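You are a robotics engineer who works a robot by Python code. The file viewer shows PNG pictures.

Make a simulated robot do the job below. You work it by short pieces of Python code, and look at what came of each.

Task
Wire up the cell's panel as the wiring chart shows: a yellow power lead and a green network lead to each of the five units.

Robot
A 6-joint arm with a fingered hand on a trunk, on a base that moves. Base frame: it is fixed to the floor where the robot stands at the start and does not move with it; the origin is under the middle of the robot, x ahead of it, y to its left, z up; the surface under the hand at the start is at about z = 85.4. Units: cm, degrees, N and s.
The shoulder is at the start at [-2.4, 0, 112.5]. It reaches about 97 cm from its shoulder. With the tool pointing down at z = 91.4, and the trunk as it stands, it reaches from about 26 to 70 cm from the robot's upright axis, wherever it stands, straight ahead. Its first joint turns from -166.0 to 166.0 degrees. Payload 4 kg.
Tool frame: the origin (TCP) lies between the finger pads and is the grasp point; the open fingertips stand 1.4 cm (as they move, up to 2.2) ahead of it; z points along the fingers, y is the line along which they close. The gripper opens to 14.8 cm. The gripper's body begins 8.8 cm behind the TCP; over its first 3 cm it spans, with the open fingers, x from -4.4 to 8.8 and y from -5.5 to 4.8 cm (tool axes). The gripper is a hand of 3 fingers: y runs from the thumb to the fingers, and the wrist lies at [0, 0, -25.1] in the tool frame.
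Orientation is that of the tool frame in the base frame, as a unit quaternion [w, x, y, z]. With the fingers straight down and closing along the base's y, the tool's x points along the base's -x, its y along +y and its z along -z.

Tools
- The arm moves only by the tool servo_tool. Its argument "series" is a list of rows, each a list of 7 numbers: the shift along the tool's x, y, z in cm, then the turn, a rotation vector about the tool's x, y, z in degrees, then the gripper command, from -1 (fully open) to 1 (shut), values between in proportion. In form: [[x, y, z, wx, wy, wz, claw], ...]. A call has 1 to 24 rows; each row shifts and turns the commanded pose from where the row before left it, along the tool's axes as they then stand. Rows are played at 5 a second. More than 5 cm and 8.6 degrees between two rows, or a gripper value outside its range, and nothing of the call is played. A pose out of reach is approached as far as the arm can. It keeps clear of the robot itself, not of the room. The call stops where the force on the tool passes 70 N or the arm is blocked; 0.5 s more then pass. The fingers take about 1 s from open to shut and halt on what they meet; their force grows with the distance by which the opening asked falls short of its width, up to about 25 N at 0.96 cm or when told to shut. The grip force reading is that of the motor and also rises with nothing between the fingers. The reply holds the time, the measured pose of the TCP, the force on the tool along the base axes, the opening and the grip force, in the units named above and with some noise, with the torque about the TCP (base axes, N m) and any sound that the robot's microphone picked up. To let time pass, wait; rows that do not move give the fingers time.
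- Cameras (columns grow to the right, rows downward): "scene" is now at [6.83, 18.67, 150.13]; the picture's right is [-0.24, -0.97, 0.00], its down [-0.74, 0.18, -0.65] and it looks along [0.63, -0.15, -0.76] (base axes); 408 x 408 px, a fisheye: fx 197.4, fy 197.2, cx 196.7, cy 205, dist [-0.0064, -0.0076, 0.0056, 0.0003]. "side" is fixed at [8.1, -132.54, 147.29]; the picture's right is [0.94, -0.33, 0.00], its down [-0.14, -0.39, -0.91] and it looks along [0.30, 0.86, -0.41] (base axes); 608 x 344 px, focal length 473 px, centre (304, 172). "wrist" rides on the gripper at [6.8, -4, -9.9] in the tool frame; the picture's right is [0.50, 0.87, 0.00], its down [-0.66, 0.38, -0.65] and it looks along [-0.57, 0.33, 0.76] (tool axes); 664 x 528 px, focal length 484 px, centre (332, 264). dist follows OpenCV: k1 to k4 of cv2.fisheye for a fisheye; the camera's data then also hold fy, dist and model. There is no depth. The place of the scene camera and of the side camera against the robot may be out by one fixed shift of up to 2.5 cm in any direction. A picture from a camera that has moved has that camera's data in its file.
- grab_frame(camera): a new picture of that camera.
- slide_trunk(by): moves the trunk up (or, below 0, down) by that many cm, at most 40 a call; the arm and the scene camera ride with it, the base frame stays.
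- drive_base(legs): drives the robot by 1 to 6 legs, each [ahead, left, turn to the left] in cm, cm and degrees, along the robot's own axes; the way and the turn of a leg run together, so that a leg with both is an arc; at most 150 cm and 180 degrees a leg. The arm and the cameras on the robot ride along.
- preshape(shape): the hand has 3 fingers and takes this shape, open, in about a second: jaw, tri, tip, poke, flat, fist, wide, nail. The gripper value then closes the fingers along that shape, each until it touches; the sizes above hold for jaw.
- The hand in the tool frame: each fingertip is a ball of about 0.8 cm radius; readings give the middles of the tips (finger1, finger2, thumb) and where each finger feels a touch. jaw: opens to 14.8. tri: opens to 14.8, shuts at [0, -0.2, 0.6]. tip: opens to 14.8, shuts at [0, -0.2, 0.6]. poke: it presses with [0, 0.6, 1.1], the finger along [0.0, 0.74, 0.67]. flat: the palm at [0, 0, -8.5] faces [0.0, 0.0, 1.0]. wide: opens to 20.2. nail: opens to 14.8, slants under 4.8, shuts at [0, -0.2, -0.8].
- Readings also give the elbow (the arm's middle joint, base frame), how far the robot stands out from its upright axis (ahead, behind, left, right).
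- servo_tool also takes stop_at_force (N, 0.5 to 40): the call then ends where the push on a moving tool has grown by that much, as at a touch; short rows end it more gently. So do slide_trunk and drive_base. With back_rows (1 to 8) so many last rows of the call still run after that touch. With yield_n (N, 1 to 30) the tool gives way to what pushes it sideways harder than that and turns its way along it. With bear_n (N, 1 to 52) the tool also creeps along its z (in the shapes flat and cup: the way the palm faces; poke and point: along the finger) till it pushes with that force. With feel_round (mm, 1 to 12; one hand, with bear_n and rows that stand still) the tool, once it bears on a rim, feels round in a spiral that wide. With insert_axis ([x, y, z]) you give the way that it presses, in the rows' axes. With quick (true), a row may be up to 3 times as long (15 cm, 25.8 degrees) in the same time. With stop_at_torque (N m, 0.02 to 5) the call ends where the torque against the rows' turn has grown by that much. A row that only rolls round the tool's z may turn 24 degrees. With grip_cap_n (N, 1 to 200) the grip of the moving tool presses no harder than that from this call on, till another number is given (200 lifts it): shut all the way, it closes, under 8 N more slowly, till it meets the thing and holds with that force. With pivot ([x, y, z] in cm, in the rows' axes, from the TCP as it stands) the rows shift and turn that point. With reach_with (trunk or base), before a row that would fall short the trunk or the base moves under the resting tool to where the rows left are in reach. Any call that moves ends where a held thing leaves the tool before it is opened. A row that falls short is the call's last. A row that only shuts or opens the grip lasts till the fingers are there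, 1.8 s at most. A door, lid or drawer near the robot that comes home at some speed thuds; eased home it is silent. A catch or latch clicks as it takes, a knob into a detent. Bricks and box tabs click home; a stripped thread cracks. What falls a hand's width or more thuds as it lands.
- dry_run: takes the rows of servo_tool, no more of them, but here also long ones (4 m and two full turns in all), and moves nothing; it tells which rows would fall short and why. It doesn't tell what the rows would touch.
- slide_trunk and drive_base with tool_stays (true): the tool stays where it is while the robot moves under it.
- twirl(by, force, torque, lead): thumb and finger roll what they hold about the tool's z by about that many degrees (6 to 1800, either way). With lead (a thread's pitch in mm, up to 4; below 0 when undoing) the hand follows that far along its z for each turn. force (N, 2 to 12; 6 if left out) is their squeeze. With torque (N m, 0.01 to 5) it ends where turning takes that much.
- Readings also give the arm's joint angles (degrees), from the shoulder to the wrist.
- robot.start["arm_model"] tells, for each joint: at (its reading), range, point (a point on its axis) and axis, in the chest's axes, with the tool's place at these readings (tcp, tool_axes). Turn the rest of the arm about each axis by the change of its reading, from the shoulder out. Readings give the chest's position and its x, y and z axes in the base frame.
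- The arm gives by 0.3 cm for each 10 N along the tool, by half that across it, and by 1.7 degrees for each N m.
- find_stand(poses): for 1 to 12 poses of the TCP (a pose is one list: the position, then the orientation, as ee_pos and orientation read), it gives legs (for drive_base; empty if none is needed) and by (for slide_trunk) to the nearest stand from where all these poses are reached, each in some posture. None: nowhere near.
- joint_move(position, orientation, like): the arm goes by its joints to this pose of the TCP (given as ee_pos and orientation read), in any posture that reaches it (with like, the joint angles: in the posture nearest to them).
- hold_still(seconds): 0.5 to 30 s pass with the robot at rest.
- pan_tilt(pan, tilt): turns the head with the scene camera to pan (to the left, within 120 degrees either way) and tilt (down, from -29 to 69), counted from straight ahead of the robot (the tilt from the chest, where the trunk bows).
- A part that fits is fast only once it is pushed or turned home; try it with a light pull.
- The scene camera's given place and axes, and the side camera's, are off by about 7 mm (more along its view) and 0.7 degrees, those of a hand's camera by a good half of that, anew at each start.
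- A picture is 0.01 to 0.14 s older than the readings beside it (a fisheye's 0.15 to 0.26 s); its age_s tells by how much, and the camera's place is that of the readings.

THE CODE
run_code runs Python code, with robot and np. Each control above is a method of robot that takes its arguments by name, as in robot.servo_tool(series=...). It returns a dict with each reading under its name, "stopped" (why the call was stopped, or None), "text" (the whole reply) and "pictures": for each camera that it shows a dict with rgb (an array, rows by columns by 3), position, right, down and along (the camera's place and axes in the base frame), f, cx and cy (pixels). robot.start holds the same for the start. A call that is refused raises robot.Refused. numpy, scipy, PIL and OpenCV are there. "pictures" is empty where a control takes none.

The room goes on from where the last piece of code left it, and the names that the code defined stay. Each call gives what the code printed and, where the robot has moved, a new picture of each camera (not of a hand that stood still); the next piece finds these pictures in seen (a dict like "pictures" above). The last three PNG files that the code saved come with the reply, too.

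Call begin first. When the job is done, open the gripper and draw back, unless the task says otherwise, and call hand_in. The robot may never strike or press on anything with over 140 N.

Request:
begin()

```text
The code runs in /workdir/runs/start0.
time: 0.0
ee_pos: [31.59, -13.94, 118.25]
orientation: [0.0, -0.001, 1.0, 0.0]
contact_force: [-1.1, -0.6, 0.6]
torque: [-0.01, 0.02, 0.04]
grip_width: 14.8
gripper_force: 0.1
shape: jaw
fingertips: [[7.1, 4.06, 0.59], [-7.07, 4.13, 0.67], [-0.03, -8.15, 0.64]]
joint angles: [25.4, -8.7, 0.0, 109.3, 3.4, 72.6, -116.2]
elbow: [0.87, 0.93, 150.12]
trunk travel left (down, up): [-27.5, 4.2]
robot x, y, heading: [-0.13, -0.23, 0.1]
stands out: [39.8, 27.8, 35.0, 26.0]
chest position: [-5.42, -0.01, 113.05]
chest axes: [[0.9912, 0.0, -0.1322], [0.0, 1.0, 0.0], [0.1322, 0.0, 0.9912]]
head pan, tilt: [-13.7, 49.7]
at 0 s; pictures: scene, wrist, side
```

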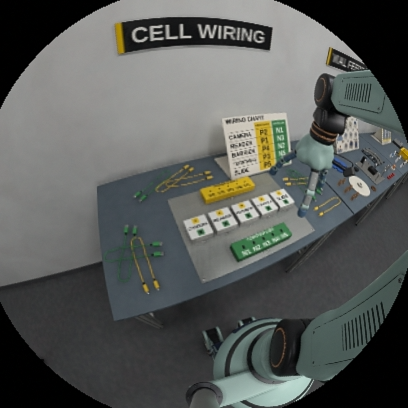

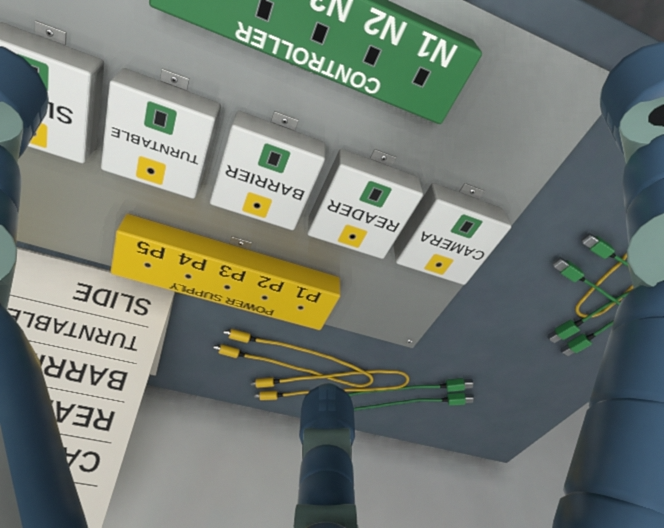

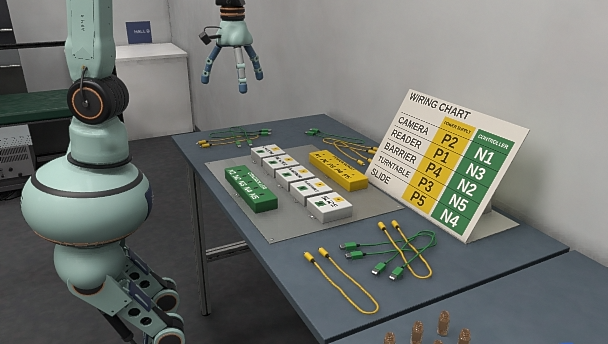

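```python
import json, cv2, time
from PIL import Image
s=robot.start
for k,v in s.items():
    if k not in('pictures','text'): print(k,v)
for n,p in s['pictures'].items():
    print(n,{k:(v if k!='rgb' else v.shape) for k,v in p.items()})
def save(img,name,scale=1,box=None):
    if box is not None:
        img=img[box[1]:box[3],box[0]:box[2]]
    im=cv2.resize(img,None,fx=scale,fy=scale,interpolation=cv2.INTER_CUBIC) if scale!=1 else img
    Image.fromarray(im).save(name)
save(s['pictures']['side']['rgb'],'a.png',3,(170,80,580,344))
save(s['pictures']['scene']['rgb'],'b.png',4,(90,100,370,330))
save(s['pictures']['wrist']['rgb'],'c.png',2)
print([m for m in dir(robot) if not m.startswith('_')])
```

```text
stopped None
time 0.0
ee_pos [31.59, -13.94, 118.25]
orientation [0.0, -0.001, 1.0, 0.0]
contact_force [-1.1, -0.6, 0.6]
torque [-0.01, 0.02, 0.04]
grip_width 14.8
gripper_force 0.1
shape jaw
fingertips [[7.1, 4.06, 0.59], [-7.07, 4.13, 0.67], [-0.03, -8.15, 0.64]]
joint angles [25.4, -8.7, 0.0, 109.3, 3.4, 72.6, -116.2]
elbow [0.87, 0.93, 150.12]
trunk travel left (down, up) [-27.5, 4.2]
robot x, y, heading [-0.13, -0.23, 0.1]
stands out [39.8, 27.8, 35.0, 26.0]
chest position [-5.42, -0.01, 113.05]
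chest axes [[0.9912, 0.0, -0.1322], [0.0, 1.0, 0.0], [0.1322, 0.0, 0.9912]]
head pan, tilt [-13.7, 49.7]
arm_model {'at': [25.4, -8.65, 0.0, 109.25, 3.4, 72.55, -116.22], 'range': [[-164.0, 164.0], [-84.0, 118.0], [0.0, 0.0], [2.0, 147.0], [-164.0, 164.0], [-115.0, 115.0], [-172.0, 172.0]], 'point': [[3.0, 0.0, -16.75], [3.0, 0.0, 0.0], [1.47, 0.72, 11.1], [1.31, 0.8, 37.59], [11.76, -4.16, 39.29], [32.63, -14.07, 34.96], [33.55, -14.07, 28.03]], 'axis': [[0.0, 0.0, -1.0], [0.4289, 0.9033, 0.0], [0.0, 0.0, 0.0], [0.4289, 0.9033, 0.0], [0.8879, -0.4216, -0.184], [0.438, 0.8971, 0.0583], [0.1323, -0.0001, -0.9912]], 'slides': [False, False, False, False, False, False, False], 'tcp': [35.94, -14.07, 10.12], 'tool_axes': [[-0.9912, 0.0001, -0.1323], [0.0001, 1.0, -0.0001], [0.1323, -0.0001, -0.9912]]}
scene {'position': array([  6.83,  18.67, 150.13]), 'right': array([-0.2362, -0.9717,  0.    ]), 'down': array([-0.7408,  0.18  , -0.6472]), 'along': array([ 0.6289, -0.1528, -0.7623]), 'f': 197.4, 'cx': 196.7, 'cy': 205.0, 'fy': 197.2, 'dist': array([-0.0064, -0.0076,  0.0056,  0.0003]), 'model': 'fisheye', 'age_s': 0.22, 'rgb': (408, 408, 3)}
wrist {'position': array([ 24.68, -18.14, 128.12]), 'right': array([-0.5004,  0.8658,  0.0012]), 'down': array([0.655 , 0.3777, 0.6545]), 'along': array([ 0.5663,  0.3283, -0.7561]), 'f': 483.9, 'cx': 332.0, 'cy': 264.0, 'age_s': 0.022, 'rgb': (528, 664, 3)}
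side {'position': array([   8.1 , -132.54,  147.29]), 'right': array([ 0.9438, -0.3306,  0.    ]), 'down': array([-0.1357, -0.3873, -0.9119]), 'along': array([ 0.3015,  0.8606, -0.4104]), 'f': 472.6, 'cx': 304.0, 'cy': 172.0, 'age_s': 0.046, 'rgb': (344, 608, 3)}
['Refused', 'start']
at 0 s; pictures: a.png, b.png, c.png
```

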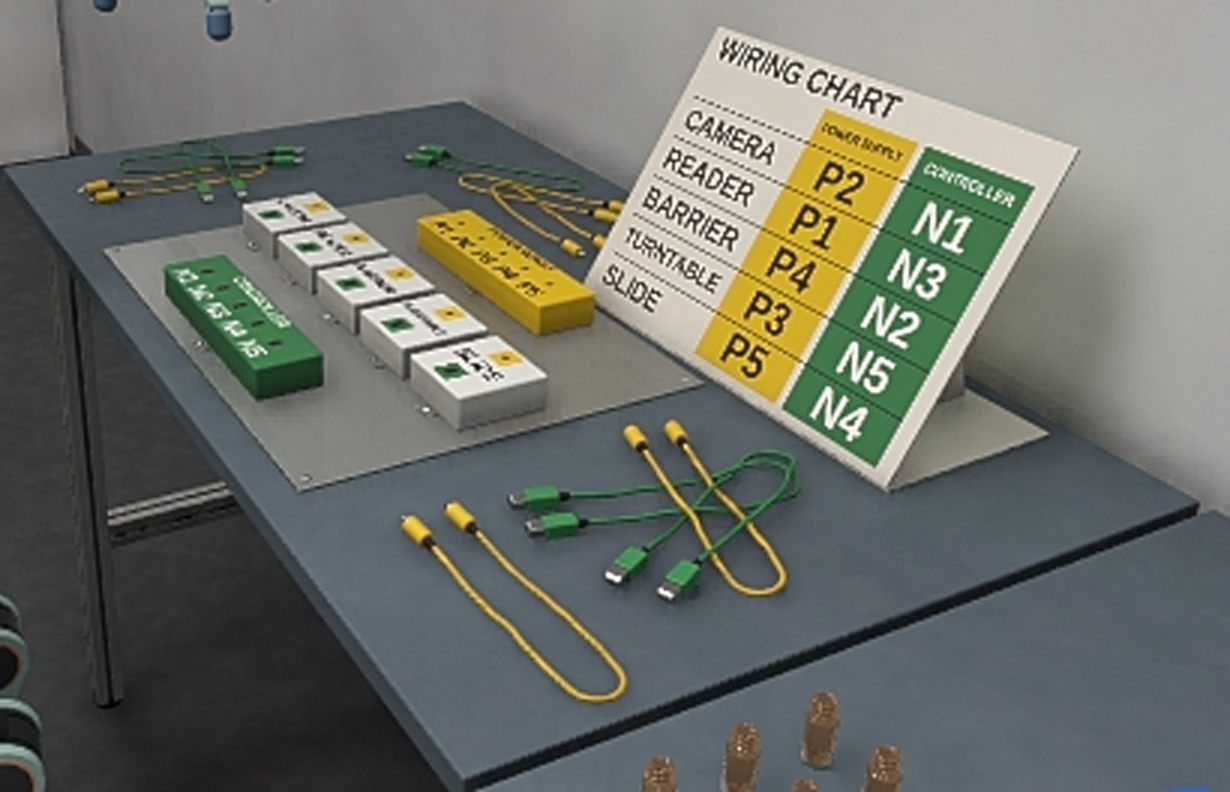

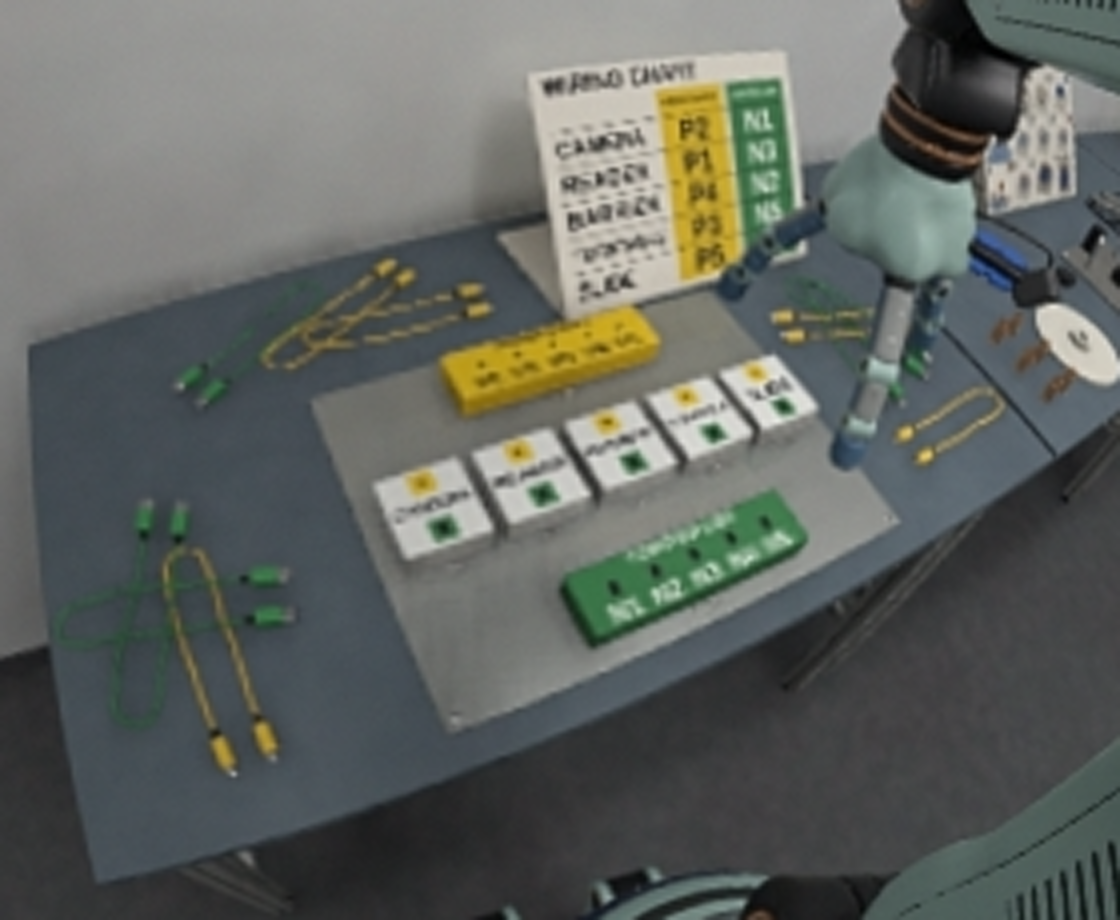

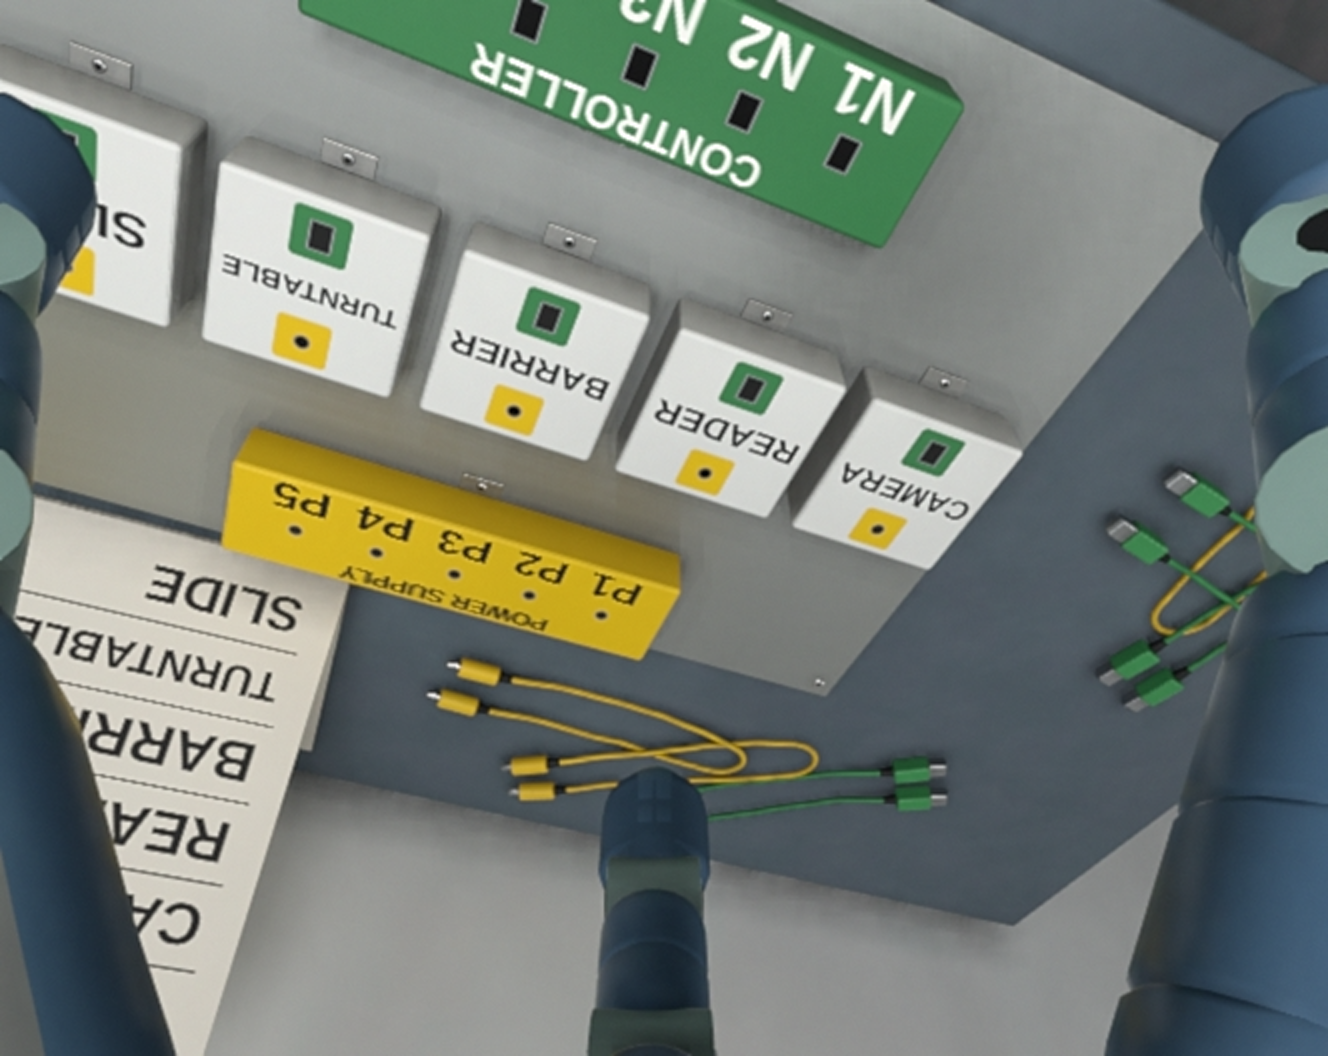

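```python
from scipy.spatial.transform import Rotation as Rot
np.set_printoptions(precision=2,suppress=True,linewidth=160)
def q2R(q): return Rot.from_quat([q[1],q[2],q[3],q[0]]).as_matrix()
def R2q(R):
    q=Rot.from_matrix(R).as_quat(); return [float(q[3]),float(q[0]),float(q[1]),float(q[2])]
def ray(p,u,v):
    if p.get('model')=='fisheye':
        K=np.array([[p['f'],0,p['cx']],[0,p['fy'],p['cy']],[0,0,1]])
        xy=cv2.fisheye.undistortPoints(np.array([[[u,v]]],float),K,np.array(p['dist']))[0,0]
    else: xy=((u-p['cx'])/p['f'],(v-p['cy'])/p['f'])
    d=p['right']*xy[0]+p['down']*xy[1]+p['along']; return d/np.linalg.norm(d)
def onz(p,u,v,z):
    d=ray(p,u,v); return p['position']+d*(z-p['position'][2])/d[2]
def proj(p,X):
    X=np.atleast_2d(X)-p['position']
    c=np.stack([X@p['right'],X@p['down'],X@p['along']],1)
    if p.get('model')=='fisheye':
        K=np.array([[p['f'],0,p['cx']],[0,p['fy'],p['cy']],[0,0,1]])
        return cv2.fisheye.projectPoints(c[None],np.zeros(3),np.zeros(3),K,np.array(p['dist']))[0][0]
    return np.stack([p['cx']+p['f']*c[:,0]/c[:,2],p['cy']+p['f']*c[:,1]/c[:,2]],1)
w=s['pictures']['wrist']
for n,(u,v) in dict(N1=(421,77),N2=(371,56),N4=(264,9),P1=(300,307),P5=(147,265),camN=(467,226),camP=(438,264),ttN=(160,118),ttP=(150,171)).items():
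    print(n,onz(w,u,v,88.6))
for n,(u,v) in dict(y1=(240,335),y2=(228,351),y3=(264,383),y4=(268,396),g1=(456,385),g2=(456,399),g3=(603,250),g4=(573,273),g5=(567,330),corner=(507,462)).items():
    print(n,onz(w,u,v,86))
tips={}
for shp in ['tip','nail','tri','jaw']:
    r=robot.preshape(shape=shp)
    print(shp,r['grip_width'],r['fingertips'])
    for g in [0,0.4,0.6,0.7,0.8,0.9,1.0]:
        r=robot.servo_tool(series=[[0,0,0,0,0,0,g]]*2)
        print('  ',g,r['grip_width'],r['gripper_force'],r['fingertips'])
        if g==0.8: tips[shp]=r['pictures']
print(r['text']); print(r.keys(), r['pictures'].keys())
```

```text
N1 [33.34 -4.76 88.6 ]
N2 [33.99 -9.16 88.6 ]
N4 [ 35.14 -17.87  88.6 ]
P1 [61.91 -0.89 88.6 ]
P5 [ 64.4  -18.24  88.6 ]
camN [43.05  8.31 88.6 ]
camP [48.56  8.94 88.6 ]
ttN [ 47.32 -22.01  88.6 ]
ttP [ 52.84 -21.27  88.6 ]
y1 [73.   -4.16 86.  ]
y2 [76.88 -4.28 86.  ]
y3 [81.12  3.05 86.  ]
y4 [83.82  4.96 86.  ]
g1 [67.49 27.71 86.  ]
g2 [70.3  30.03 86.  ]
g3 [39.21 25.5  86.  ]
g4 [43.34 25.29 86.  ]
g5 [50.77 32.45 86.  ]
corner [81.09 50.58 86.  ]
tip 14.8 [[7.1, 4.06, 0.59], [-7.07, 4.13, 0.67], [-0.03, -8.15, 0.64]]
   0 7.35 0.2 [[3.79, 2.24, 0.55], [-3.74, 2.18, 0.62], [0.0, -4.51, 0.65]]
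   0.4 4.39 0.1 [[2.48, 1.54, 0.61], [-2.46, 1.56, 0.63], [0.03, -3.03, 0.61]]
   0.6 2.93 0.0 [[1.67, 0.97, 0.52], [-1.67, 1.03, 0.49], [-0.01, -2.01, 0.61]]
   0.7 2.26 0.1 [[1.44, 0.82, 0.48], [-1.44, 0.77, 0.52], [0.06, -1.67, 0.48]]
   0.8 1.55 0.1 [[1.19, 0.72, 0.57], [-1.14, 0.61, 0.47], [-0.02, -1.62, 0.54]]
   0.9 0.69 0.0 [[0.92, 0.51, 0.54], [-0.86, 0.59, 0.54], [0.02, -1.08, 0.59]]
   1.0 0.0 24.9 [[0.53, 0.31, 0.38], [-0.44, 0.28, 0.52], [0.02, -0.5, 0.49]]
nail 13.95 [[6.57, 3.86, 0.81], [-6.65, 3.88, 0.78], [-0.04, -7.61, 0.9]]
   0 7.17 0.0 [[3.71, 2.09, 0.6], [-3.71, 2.21, 0.71], [-0.01, -4.39, 0.63]]
   0.4 4.58 0.2 [[2.72, 1.51, -0.84], [-2.61, 1.5, -0.83], [0.02, -3.11, -0.75]]
   0.6 2.78 0.1 [[1.8, 1.07, -0.84], [-1.83, 1.14, -0.88], [-0.07, -2.29, -0.76]]
   0.7 2.15 0.0 [[1.68, 0.87, -0.95], [-1.56, 0.89, -0.87], [-0.01, -1.8, -0.9]]
   0.8 1.44 0.1 [[1.11, 0.64, -0.86], [-1.19, 0.73, -0.86], [-0.05, -1.52, -0.79]]
   0.9 0.77 0.1 [[0.92, 0.54, -0.94], [-0.99, 0.5, -0.93], [0.04, -1.15, -0.9]]
   1.0 0.02 25.7 [[0.47, 0.42, -0.89], [-0.56, 0.28, -0.89], [-0.06, -0.54, -0.92]]
tri 14.09 [[6.45, 3.71, 0.81], [-6.49, 3.79, 0.73], [0.0, -7.72, 0.79]]
   0 7.3 0.0 [[3.79, 2.22, 0.59], [-3.86, 2.19, 0.61], [-0.06, -4.42, 0.58]]
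   0.4 4.23 0.1 [[2.32, 1.3, 0.54], [-2.4, 1.3, 0.47], [0.0, -2.84, 0.49]]
   0.6 2.69 0.1 [[1.96, 1.1, 0.58], [-1.96, 1.11, 0.63], [-0.06, -2.21, 0.62]]
   0.7 2.15 0.1 [[1.6, 0.91, 0.62], [-1.73, 1.0, 0.61], [-0.02, -1.89, 0.51]]
   0.8 1.55 0.1 [[1.25, 0.64, 0.62], [-1.34, 0.81, 0.57], [-0.06, -1.47, 0.61]]
   0.9 0.77 0.1 [[0.86, 0.57, 0.42], [-0.98, 0.55, 0.59], [0.0, -1.15, 0.56]]
   1.0 0.01 24.2 [[0.51, 0.32, 0.47], [-0.47, 0.28, 0.66], [0.02, -0.46, 0.57]]
jaw 13.86 [[6.5, 3.69, 0.91], [-6.5, 3.76, 0.88], [0.0, -7.59, 0.74]]
   0 7.31 0.1 [[3.89, 2.22, 0.63], [-3.8, 2.22, 0.57], [-0.04, -4.54, 0.62]]
   0.4 4.52 0.0 [[2.55, 1.53, 0.6], [-2.57, 1.49, 0.48], [-0.03, -2.99, 0.62]]
   0.6 3.03 0.0 [[1.89, 1.07, 0.66], [-2.06, 1.07, 0.59], [-0.04, -2.19, 0.46]]
   0.7 2.22 0.1 [[1.58, 0.94, 0.5], [-1.6, 0.91, 0.57], [-0.02, -1.94, 0.56]]
   0.8 1.39 0.1 [[1.27, 0.72, 0.55], [-1.19, 0.7, 0.59], [0.07, -1.57, 0.48]]
   0.9 0.75 0.0 [[0.65, 0.3, 0.37], [-0.71, 0.28, 0.47], [-0.03, -1.0, 0.52]]
   1.0 0.02 25.1 [[0.48, 0.3, 0.42], [-0.55, 0.34, 0.5], [-0.01, -0.62, 0.39]]
time: 42.1
ee_pos: [31.59, -13.94, 118.25]
orientation: [0.0, -0.001, 1.0, 0.0]
contact_force: [-0.2, -0.6, -0.1]
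mean force: [0.06, 0.22, 0.11]
torque: [0.02, 0.01, 0.0]
grip_width: 0.02
gripper_force: 25.1
shape: jaw
fingertips: [[0.48, 0.3, 0.42], [-0.55, 0.34, 0.5], [-0.01, -0.62, 0.39]]
joint angles: [25.4, -8.7, 0.0, 109.3, 3.4, 72.6, -116.2]
elbow: [0.9, 0.7, 150.07]
joints allow a turn about the tool's z of: [280.0, -50.0]
trunk travel left (down, up): [-27.5, 4.2]
robot x, y, heading: [-0.13, -0.23, 0.1]
stands out: [36.7, 27.8, 35.0, 26.0]
chest position: [-5.42, -0.01, 113.05]
chest axes: [[0.9912, 0.0, -0.1322], [0.0, 1.0, 0.0], [0.1322, 0.0, 0.9912]]
head pan, tilt: [-13.7, 49.7]
dict_keys(['stopped', 'text', 'time', 'ee_pos', 'orientation', 'contact_force', 'mean force', 'torque', 'grip_width', 'gripper_force', 'shape', 'fingertips', 'joint angles', 'elbow', "joints allow a turn about the tool's z of", 'trunk travel left (down, up)', 'robot x, y, heading', 'stands out', 'chest position', 'chest axes', 'head pan, tilt', 'pictures']) dict_keys([])
at 42 s; pictures: scene, wrist, side
```

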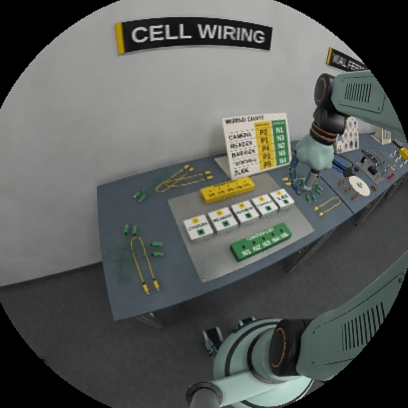

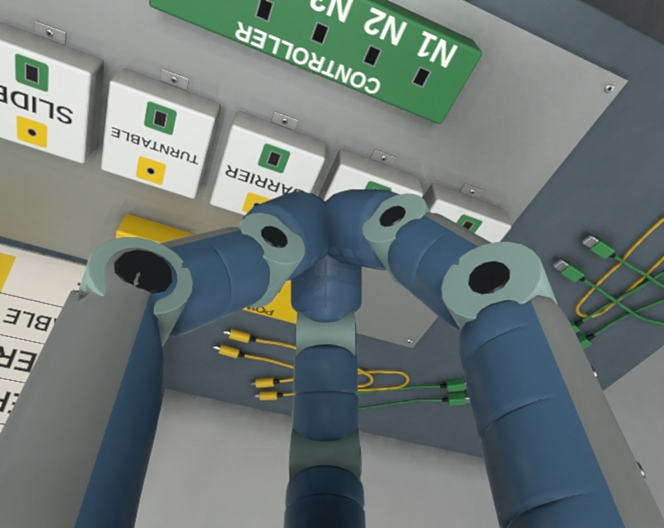

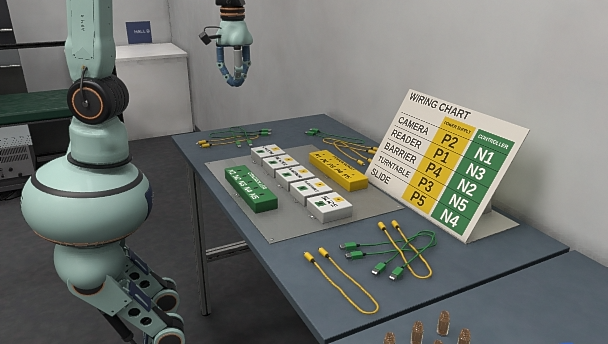

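```python
import pickle,os
ST={'r':r,'g':1.0}
def upd(r):
    ST['r']=r; return r
def pose():
    r=ST['r']; return np.array(r['ee_pos'],float),q2R(r['orientation'])
def mkrows(p0,R0,p1,R1,g,step=4.0,ang=7.0,nmin=1,g0=None):
    rv=Rot.from_matrix(R0.T@R1).as_rotvec()
    n=int(max(nmin,np.ceil(np.linalg.norm(p1-p0)/step),np.ceil(np.degrees(np.linalg.norm(rv))/ang)))
    rows=[];Rp=R0;pp=p0
    for i in range(1,n+1):
        Ri=R0@Rot.from_rotvec(rv*i/n).as_matrix(); pi=p0+(p1-p0)*i/n
        gi=g if g0 is None else g0+(g-g0)*i/n
        rows.append([float(x) for x in list(Rp.T@(pi-pp))+list(np.degrees(rv/n))+[gi]])
        Rp=Ri;pp=pi
    return rows
def play(rows,**kw):
    for i in range(0,len(rows),24):
        r=upd(robot.servo_tool(series=rows[i:i+24],**kw))
        ST['g']=rows[min(i+23,len(rows)-1)][6]
        if r['stopped']:
            print('STOPPED:',r['stopped']); break
    return r
def goto(p=None,R=None,g=None,step=4.0,ang=7.0,fix=True,**kw):
    p0,R0=pose()
    p=p0 if p is None else np.array(p,float); R=R0 if R is None else R
    g=ST['g'] if g is None else g
    r=play(mkrows(p0,R0,p,R,g,step,ang),**kw)
    p1,R1=pose()
    e=np.linalg.norm(p1-p); ea=np.degrees(Rot.from_matrix(R1.T@R).magnitude())
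    if not r['stopped'] and (e>0.3 or ea>1.0): print('goto err',e,ea)
    return r
def dry(p,R):
    p0,R0=pose()
    rows=mkrows(p0,R0,np.array(p,float),R,ST['g'],step=20,ang=25)
    return robot.dry_run(series=rows)['text']
def grip(g,n=2,**kw): return play([[0,0,0,0,0,0,g]]*n,**kw)
def shape(sh):
    r=upd(robot.preshape(shape=sh)); ST['g']=-1; return r
RD=np.array([[-1,0,0],[0,1,0],[0,0,-1.]])
def Rz(a): return Rot.from_euler('z',a,degrees=True).as_matrix()
def Rx(a): return Rot.from_euler('x',a,degrees=True).as_matrix()
def Ry(a): return Rot.from_euler('y',a,degrees=True).as_matrix()
FR={}
def snap(name=None,cam='wrist'):
    r=robot.grab_frame(camera=cam)
    p=dict(r['pictures'][cam])
    if 'ee_pos' in r: ST['r']={**ST['r'],**{k:v for k,v in r.items() if k!='pictures'}}
    p['ee'],p['Ree']=pose()
    if name: FR[name]=p
    return p
def show(r=None):
    r=r or ST['r']
    print({k:r.get(k) for k in ['time','ee_pos','orientation','contact_force','mean force','torque','grip_width','gripper_force','fingertips','joint angles']})
    ex=[l for l in r['text'].split('\n') if any(x in l for x in ['touch','sound','heard','stopp','click','short'])]
    if ex: print(ex)
t0=time.time()
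grip(-1)
p=snap('s0'); print(robot.grab_frame(camera='wrist')['text'])
print(p['Ree'].T@(p['position']-p['ee']),p['Ree'].T@p['right'],p['Ree'].T@p['down'],p['Ree'].T@p['along'])
goto([36,-12,108],RD); show(); snap('s1')
save(FR['s1']['rgb'],'a.png',2)
print(time.time()-t0)
```

```text
taken
[ 6.92 -4.19 -9.87] [ 0.5   0.87 -0.  ] [-0.66  0.38 -0.65] [-0.57  0.33  0.76]
{'time': 44.6, 'ee_pos': [36.02, -12.23, 107.93], 'orientation': [-0.001, -0.001, 1.0, 0.0], 'contact_force': [0.2, 0.2, -0.2], 'mean force': None, 'torque': [-0.02, 0.02, 0.01], 'grip_width': 14.77, 'gripper_force': 0.0, 'fingertips': [[7.05, 4.11, 0.62], [-7.14, 4.12, 0.62], [-0.02, -8.15, 0.61]], 'joint angles': [18.9, 1.6, 0.0, 114.7, 2.9, 56.6, -110.4]}
4.1537439823150635
at 45 s; pictures: scene, wrist, side, a.png
```

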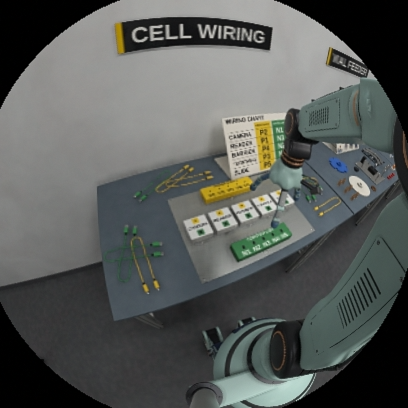

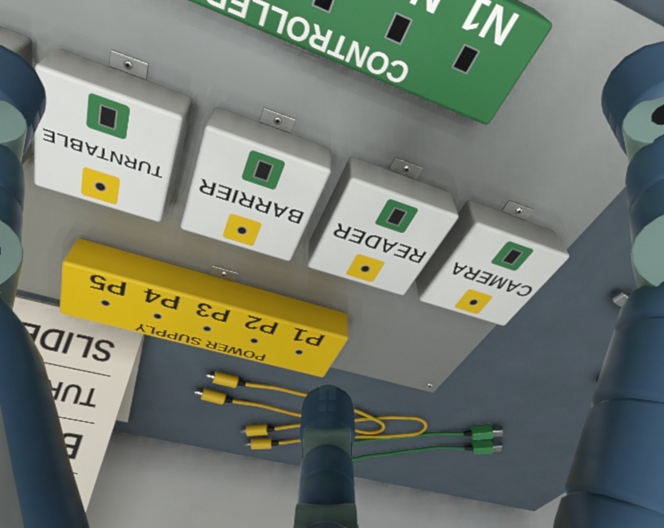

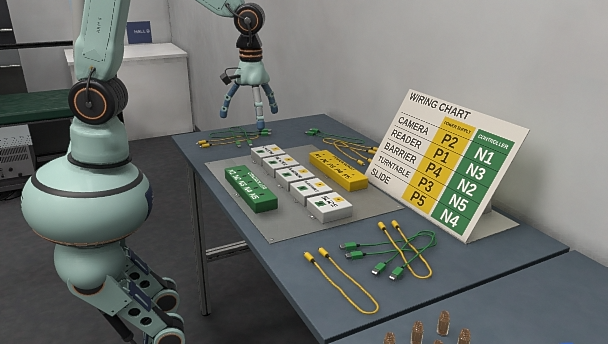

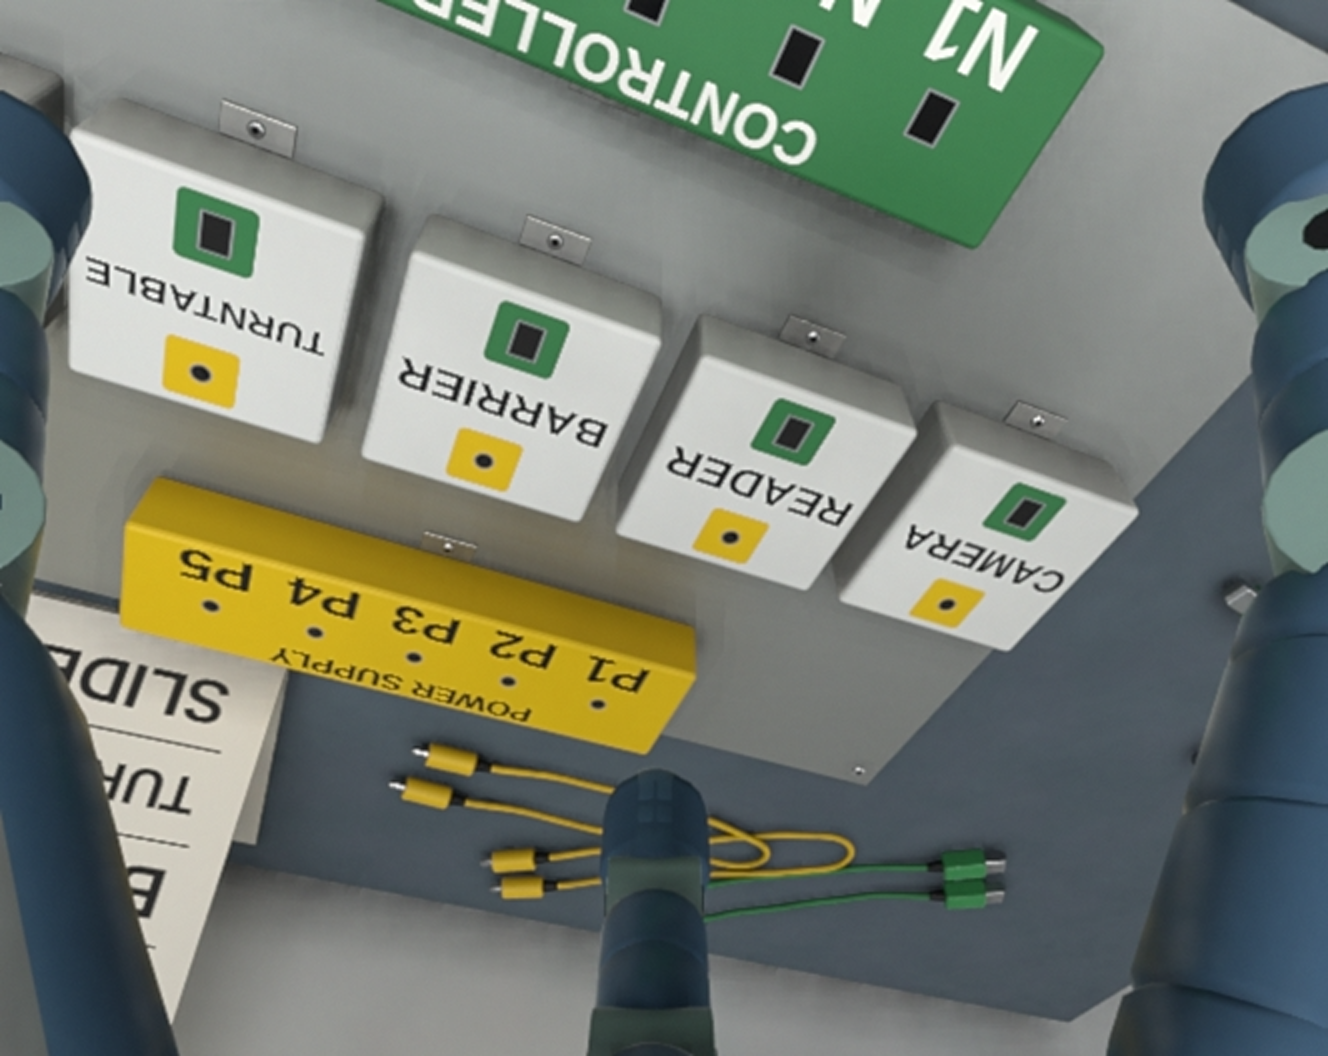

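```python
p=FR['s1'];print(p['Ree'].T@(p['position']-p['ee']))
views=[('s2',[32,-10,110],-30),('s3',[44,-22,106],45),('s4',[38,2,108],-75),('s5',[46,2,110],-120),('s6',[54,-4,110],-165),('s7',[54,-8,108],-210)]
for n,pp,yaw in views:
    p0,R0=pose()
    r=goto(pp,Rz(yaw)@RD)
    upd(robot.hold_still(seconds=0.5))
    p=snap(n); print(n,p['ee'],p['Ree'].T@(p['position']-p['ee']),ST['r']['joint angles'],ST['r']['robot x, y, heading'])
def mosaic(ims,name,cols=2,scale=1):
    h=max(i.shape[0] for i in ims);w=max(i.shape[1] for i in ims)
    rows=(len(ims)+cols-1)//cols
    M=np.zeros((rows*h,cols*w,3),np.uint8)
    for k,i in enumerate(ims): M[(k//cols)*h:(k//cols)*h+i.shape[0],(k%cols)*w:(k%cols)*w+i.shape[1]]=i
    save(M,name,scale)
mosaic([FR[v[0]]['rgb'] for v in views],'a.png',2)
```

```text
[  6.89  -4.05 -10.03]
s2 [ 31.92  -9.97 110.07] [ 6.81 -3.95 -9.89] [17.7, -6.5, 0.0, 120.8, 2.8, 58.4, -78.8] [-0.13, -0.23, 0.1]
s3 [ 44.09 -21.93 106.11] [ 6.99 -4.   -9.78] [26.6, 18.4, 0.0, 94.4, 4.0, 60.4, -163.4] [-0.13, -0.23, 0.1]
s4 [ 37.96   1.89 107.93] [ 6.8  -4.02 -9.93] [-3.0, 1.4, 0.0, 114.7, -0.5, 56.4, -11.6] [-0.13, -0.23, 0.1]
s5 [ 46.03   2.08 110.01] [  6.86  -3.81 -10.06] [-2.8, 11.6, 0.0, 96.6, -0.6, 64.3, 32.6] [-0.13, -0.23, 0.1]
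s6 [ 54.05  -3.87 109.83] [ 6.71 -3.87 -9.96] [4.3, 23.6, 0.0, 77.8, 0.7, 70.9, 70.7] [-0.13, -0.23, 0.1]
s7 [ 53.91  -8.07 108.07] [  6.74  -3.84 -10.03] [8.7, 25.1, 0.0, 78.4, 1.2, 69.1, 110.8] [-0.13, -0.23, 0.1]
at 61 s; pictures: scene, wrist, side, a.png
```

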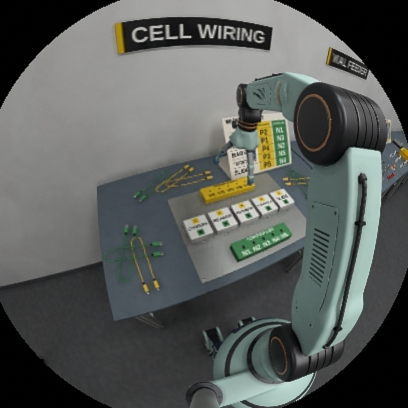

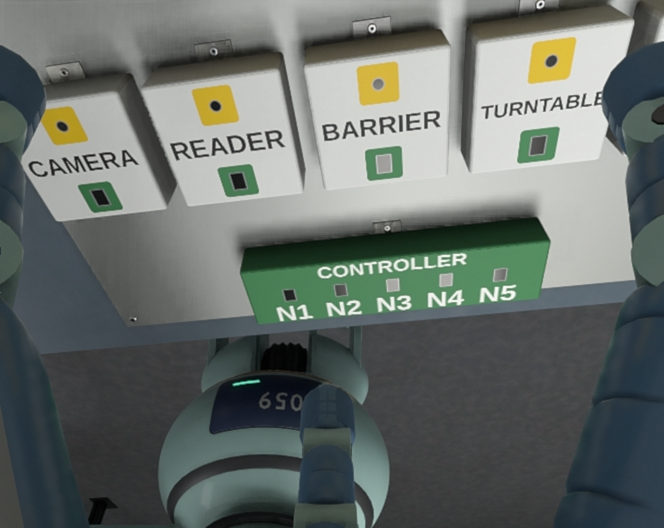

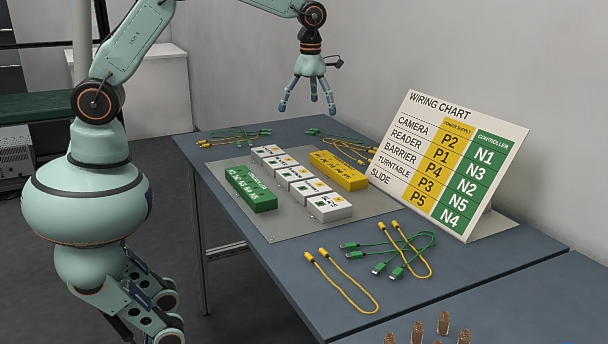

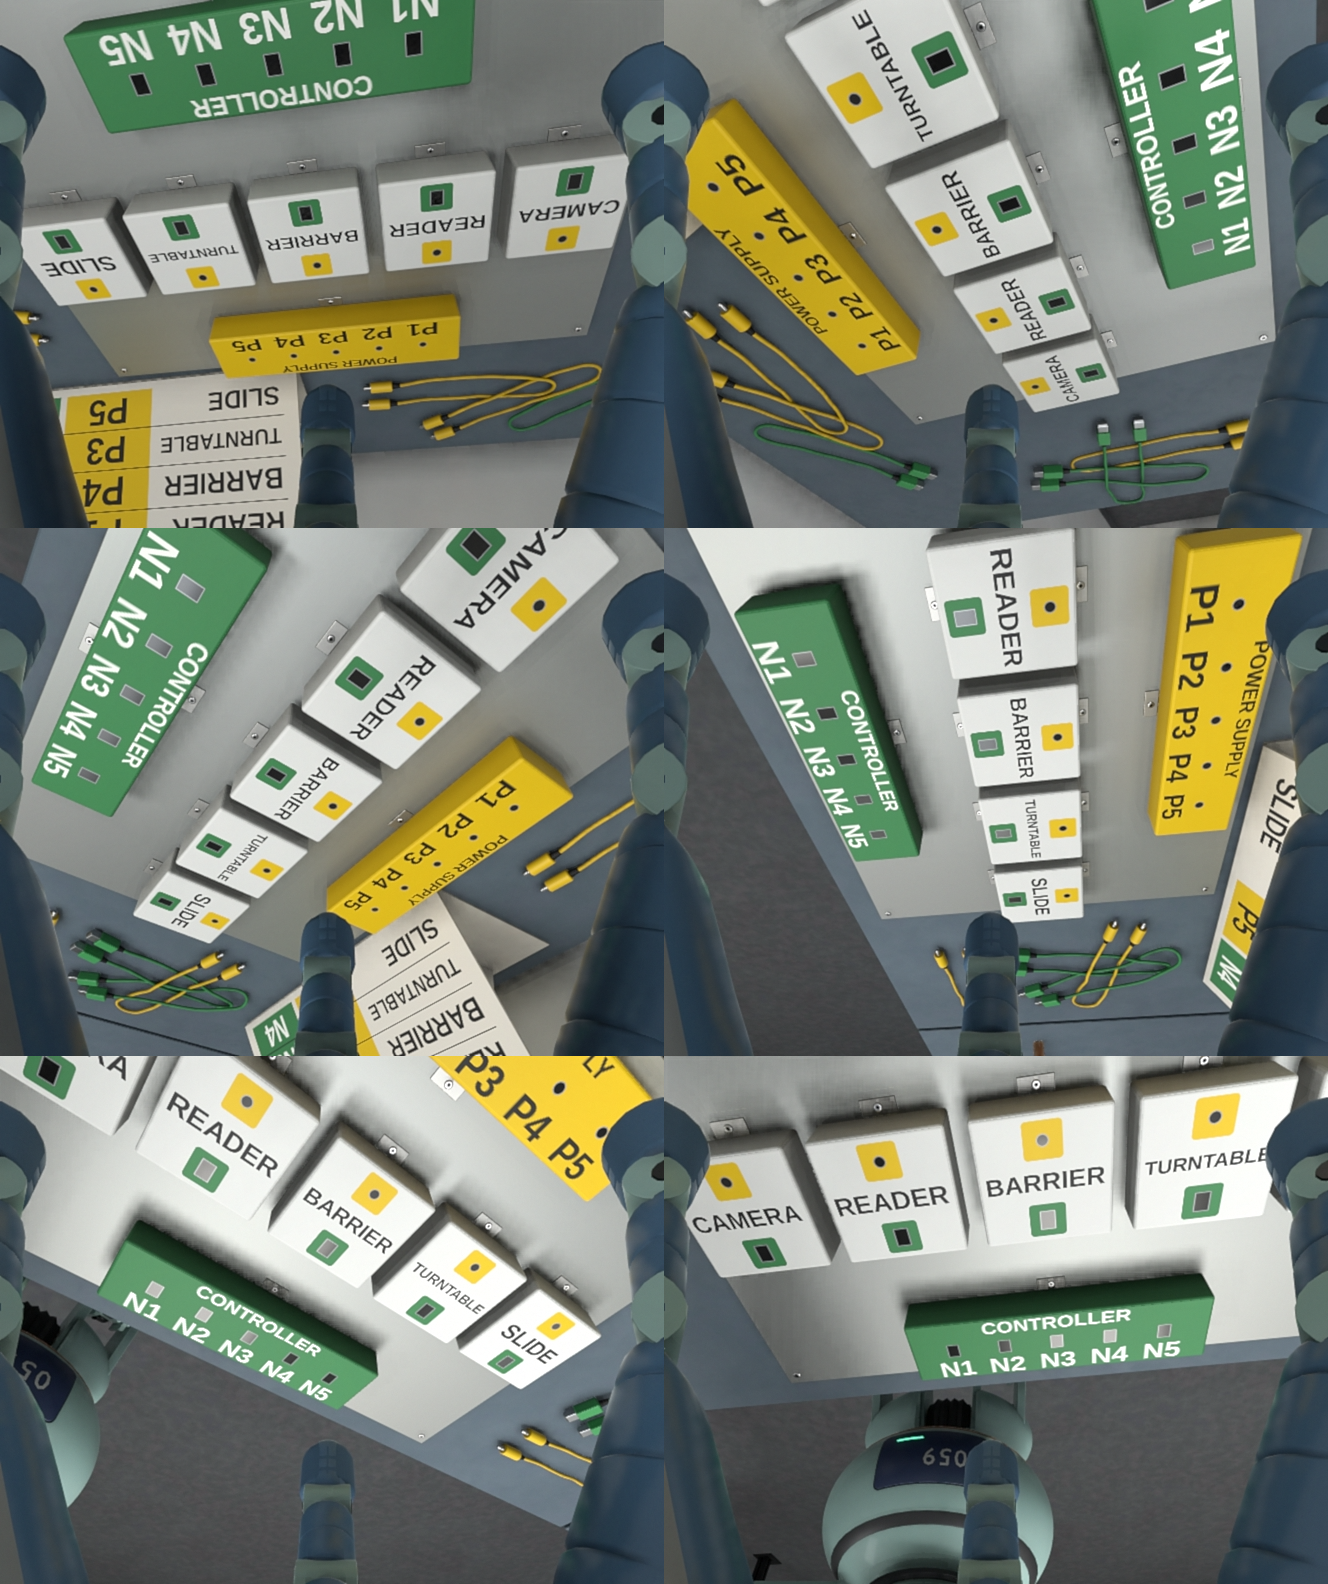

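```python
from scipy.optimize import least_squares
from scipy import ndimage as ndi
px2=dict(N1=(414,43),N2=(342,54),N3=(273,64),N4=(206,74),N5=(141,84),camN=(575,181),rdN=(437,197),baN=(306,213),ttN=(181,227),slN=(62,241),camP=(562,239),rdP=(436,252),baP=(317,265),ttP=(203,277),slP=(93,289),P1=(423,344),P2=(379,348),P3=(336,352),P4=(293,356),P5=(252,359))
def tri(obs):
    A=np.zeros((3,3));b=np.zeros(3)
    for p,(u,v) in obs:
        d=ray(p,u,v);M=np.eye(3)-np.outer(d,d);A+=M;b+=M@p['position']
    return np.linalg.solve(A,b)
print(tri([(FR['s2'],px2['baP']),(FR['s7'],(378,84)),(FR['s5'],(393,209)),(FR['s4'],(333,277))]))
print(tri([(FR['s2'],px2['P2']),(FR['s5'],(562,139)),(FR['s4'],(473,311))]))
print(tri([(FR['s2'],px2['N2']),(FR['s7'],(340,290)),(FR['s5'],(163,185)),(FR['s4'],(157,118))]))
def rect(p,c,z,half,res=0.02,ang=0):
    # top view: image up = +x, image left = +y (turned by ang)
    hx,hy=(half,half) if np.isscalar(half) else half
    a=np.arange(hx,-hx-1e-9,-res);b=np.arange(hy,-hy-1e-9,-res)
    A,B=np.meshgrid(a,b,indexing='ij')
    ca,sa=np.cos(np.radians(ang)),np.sin(np.radians(ang))
    X=np.stack([c[0]+ca*A-sa*B,c[1]+sa*A+ca*B,np.full(A.shape,z)],-1)
    uv=proj(p,X.reshape(-1,3)).reshape(A.shape+(2,)).astype(np.float32)
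    return cv2.remap(p['rgb'],uv[...,0],uv[...,1],cv2.INTER_CUBIC),X
```

```text
[ 50.84 -11.12  89.16]
[62.14 -5.47 88.95]
[33.68 -9.16 89.23]
at 61 s; pictures: none, as the robot has not moved
```

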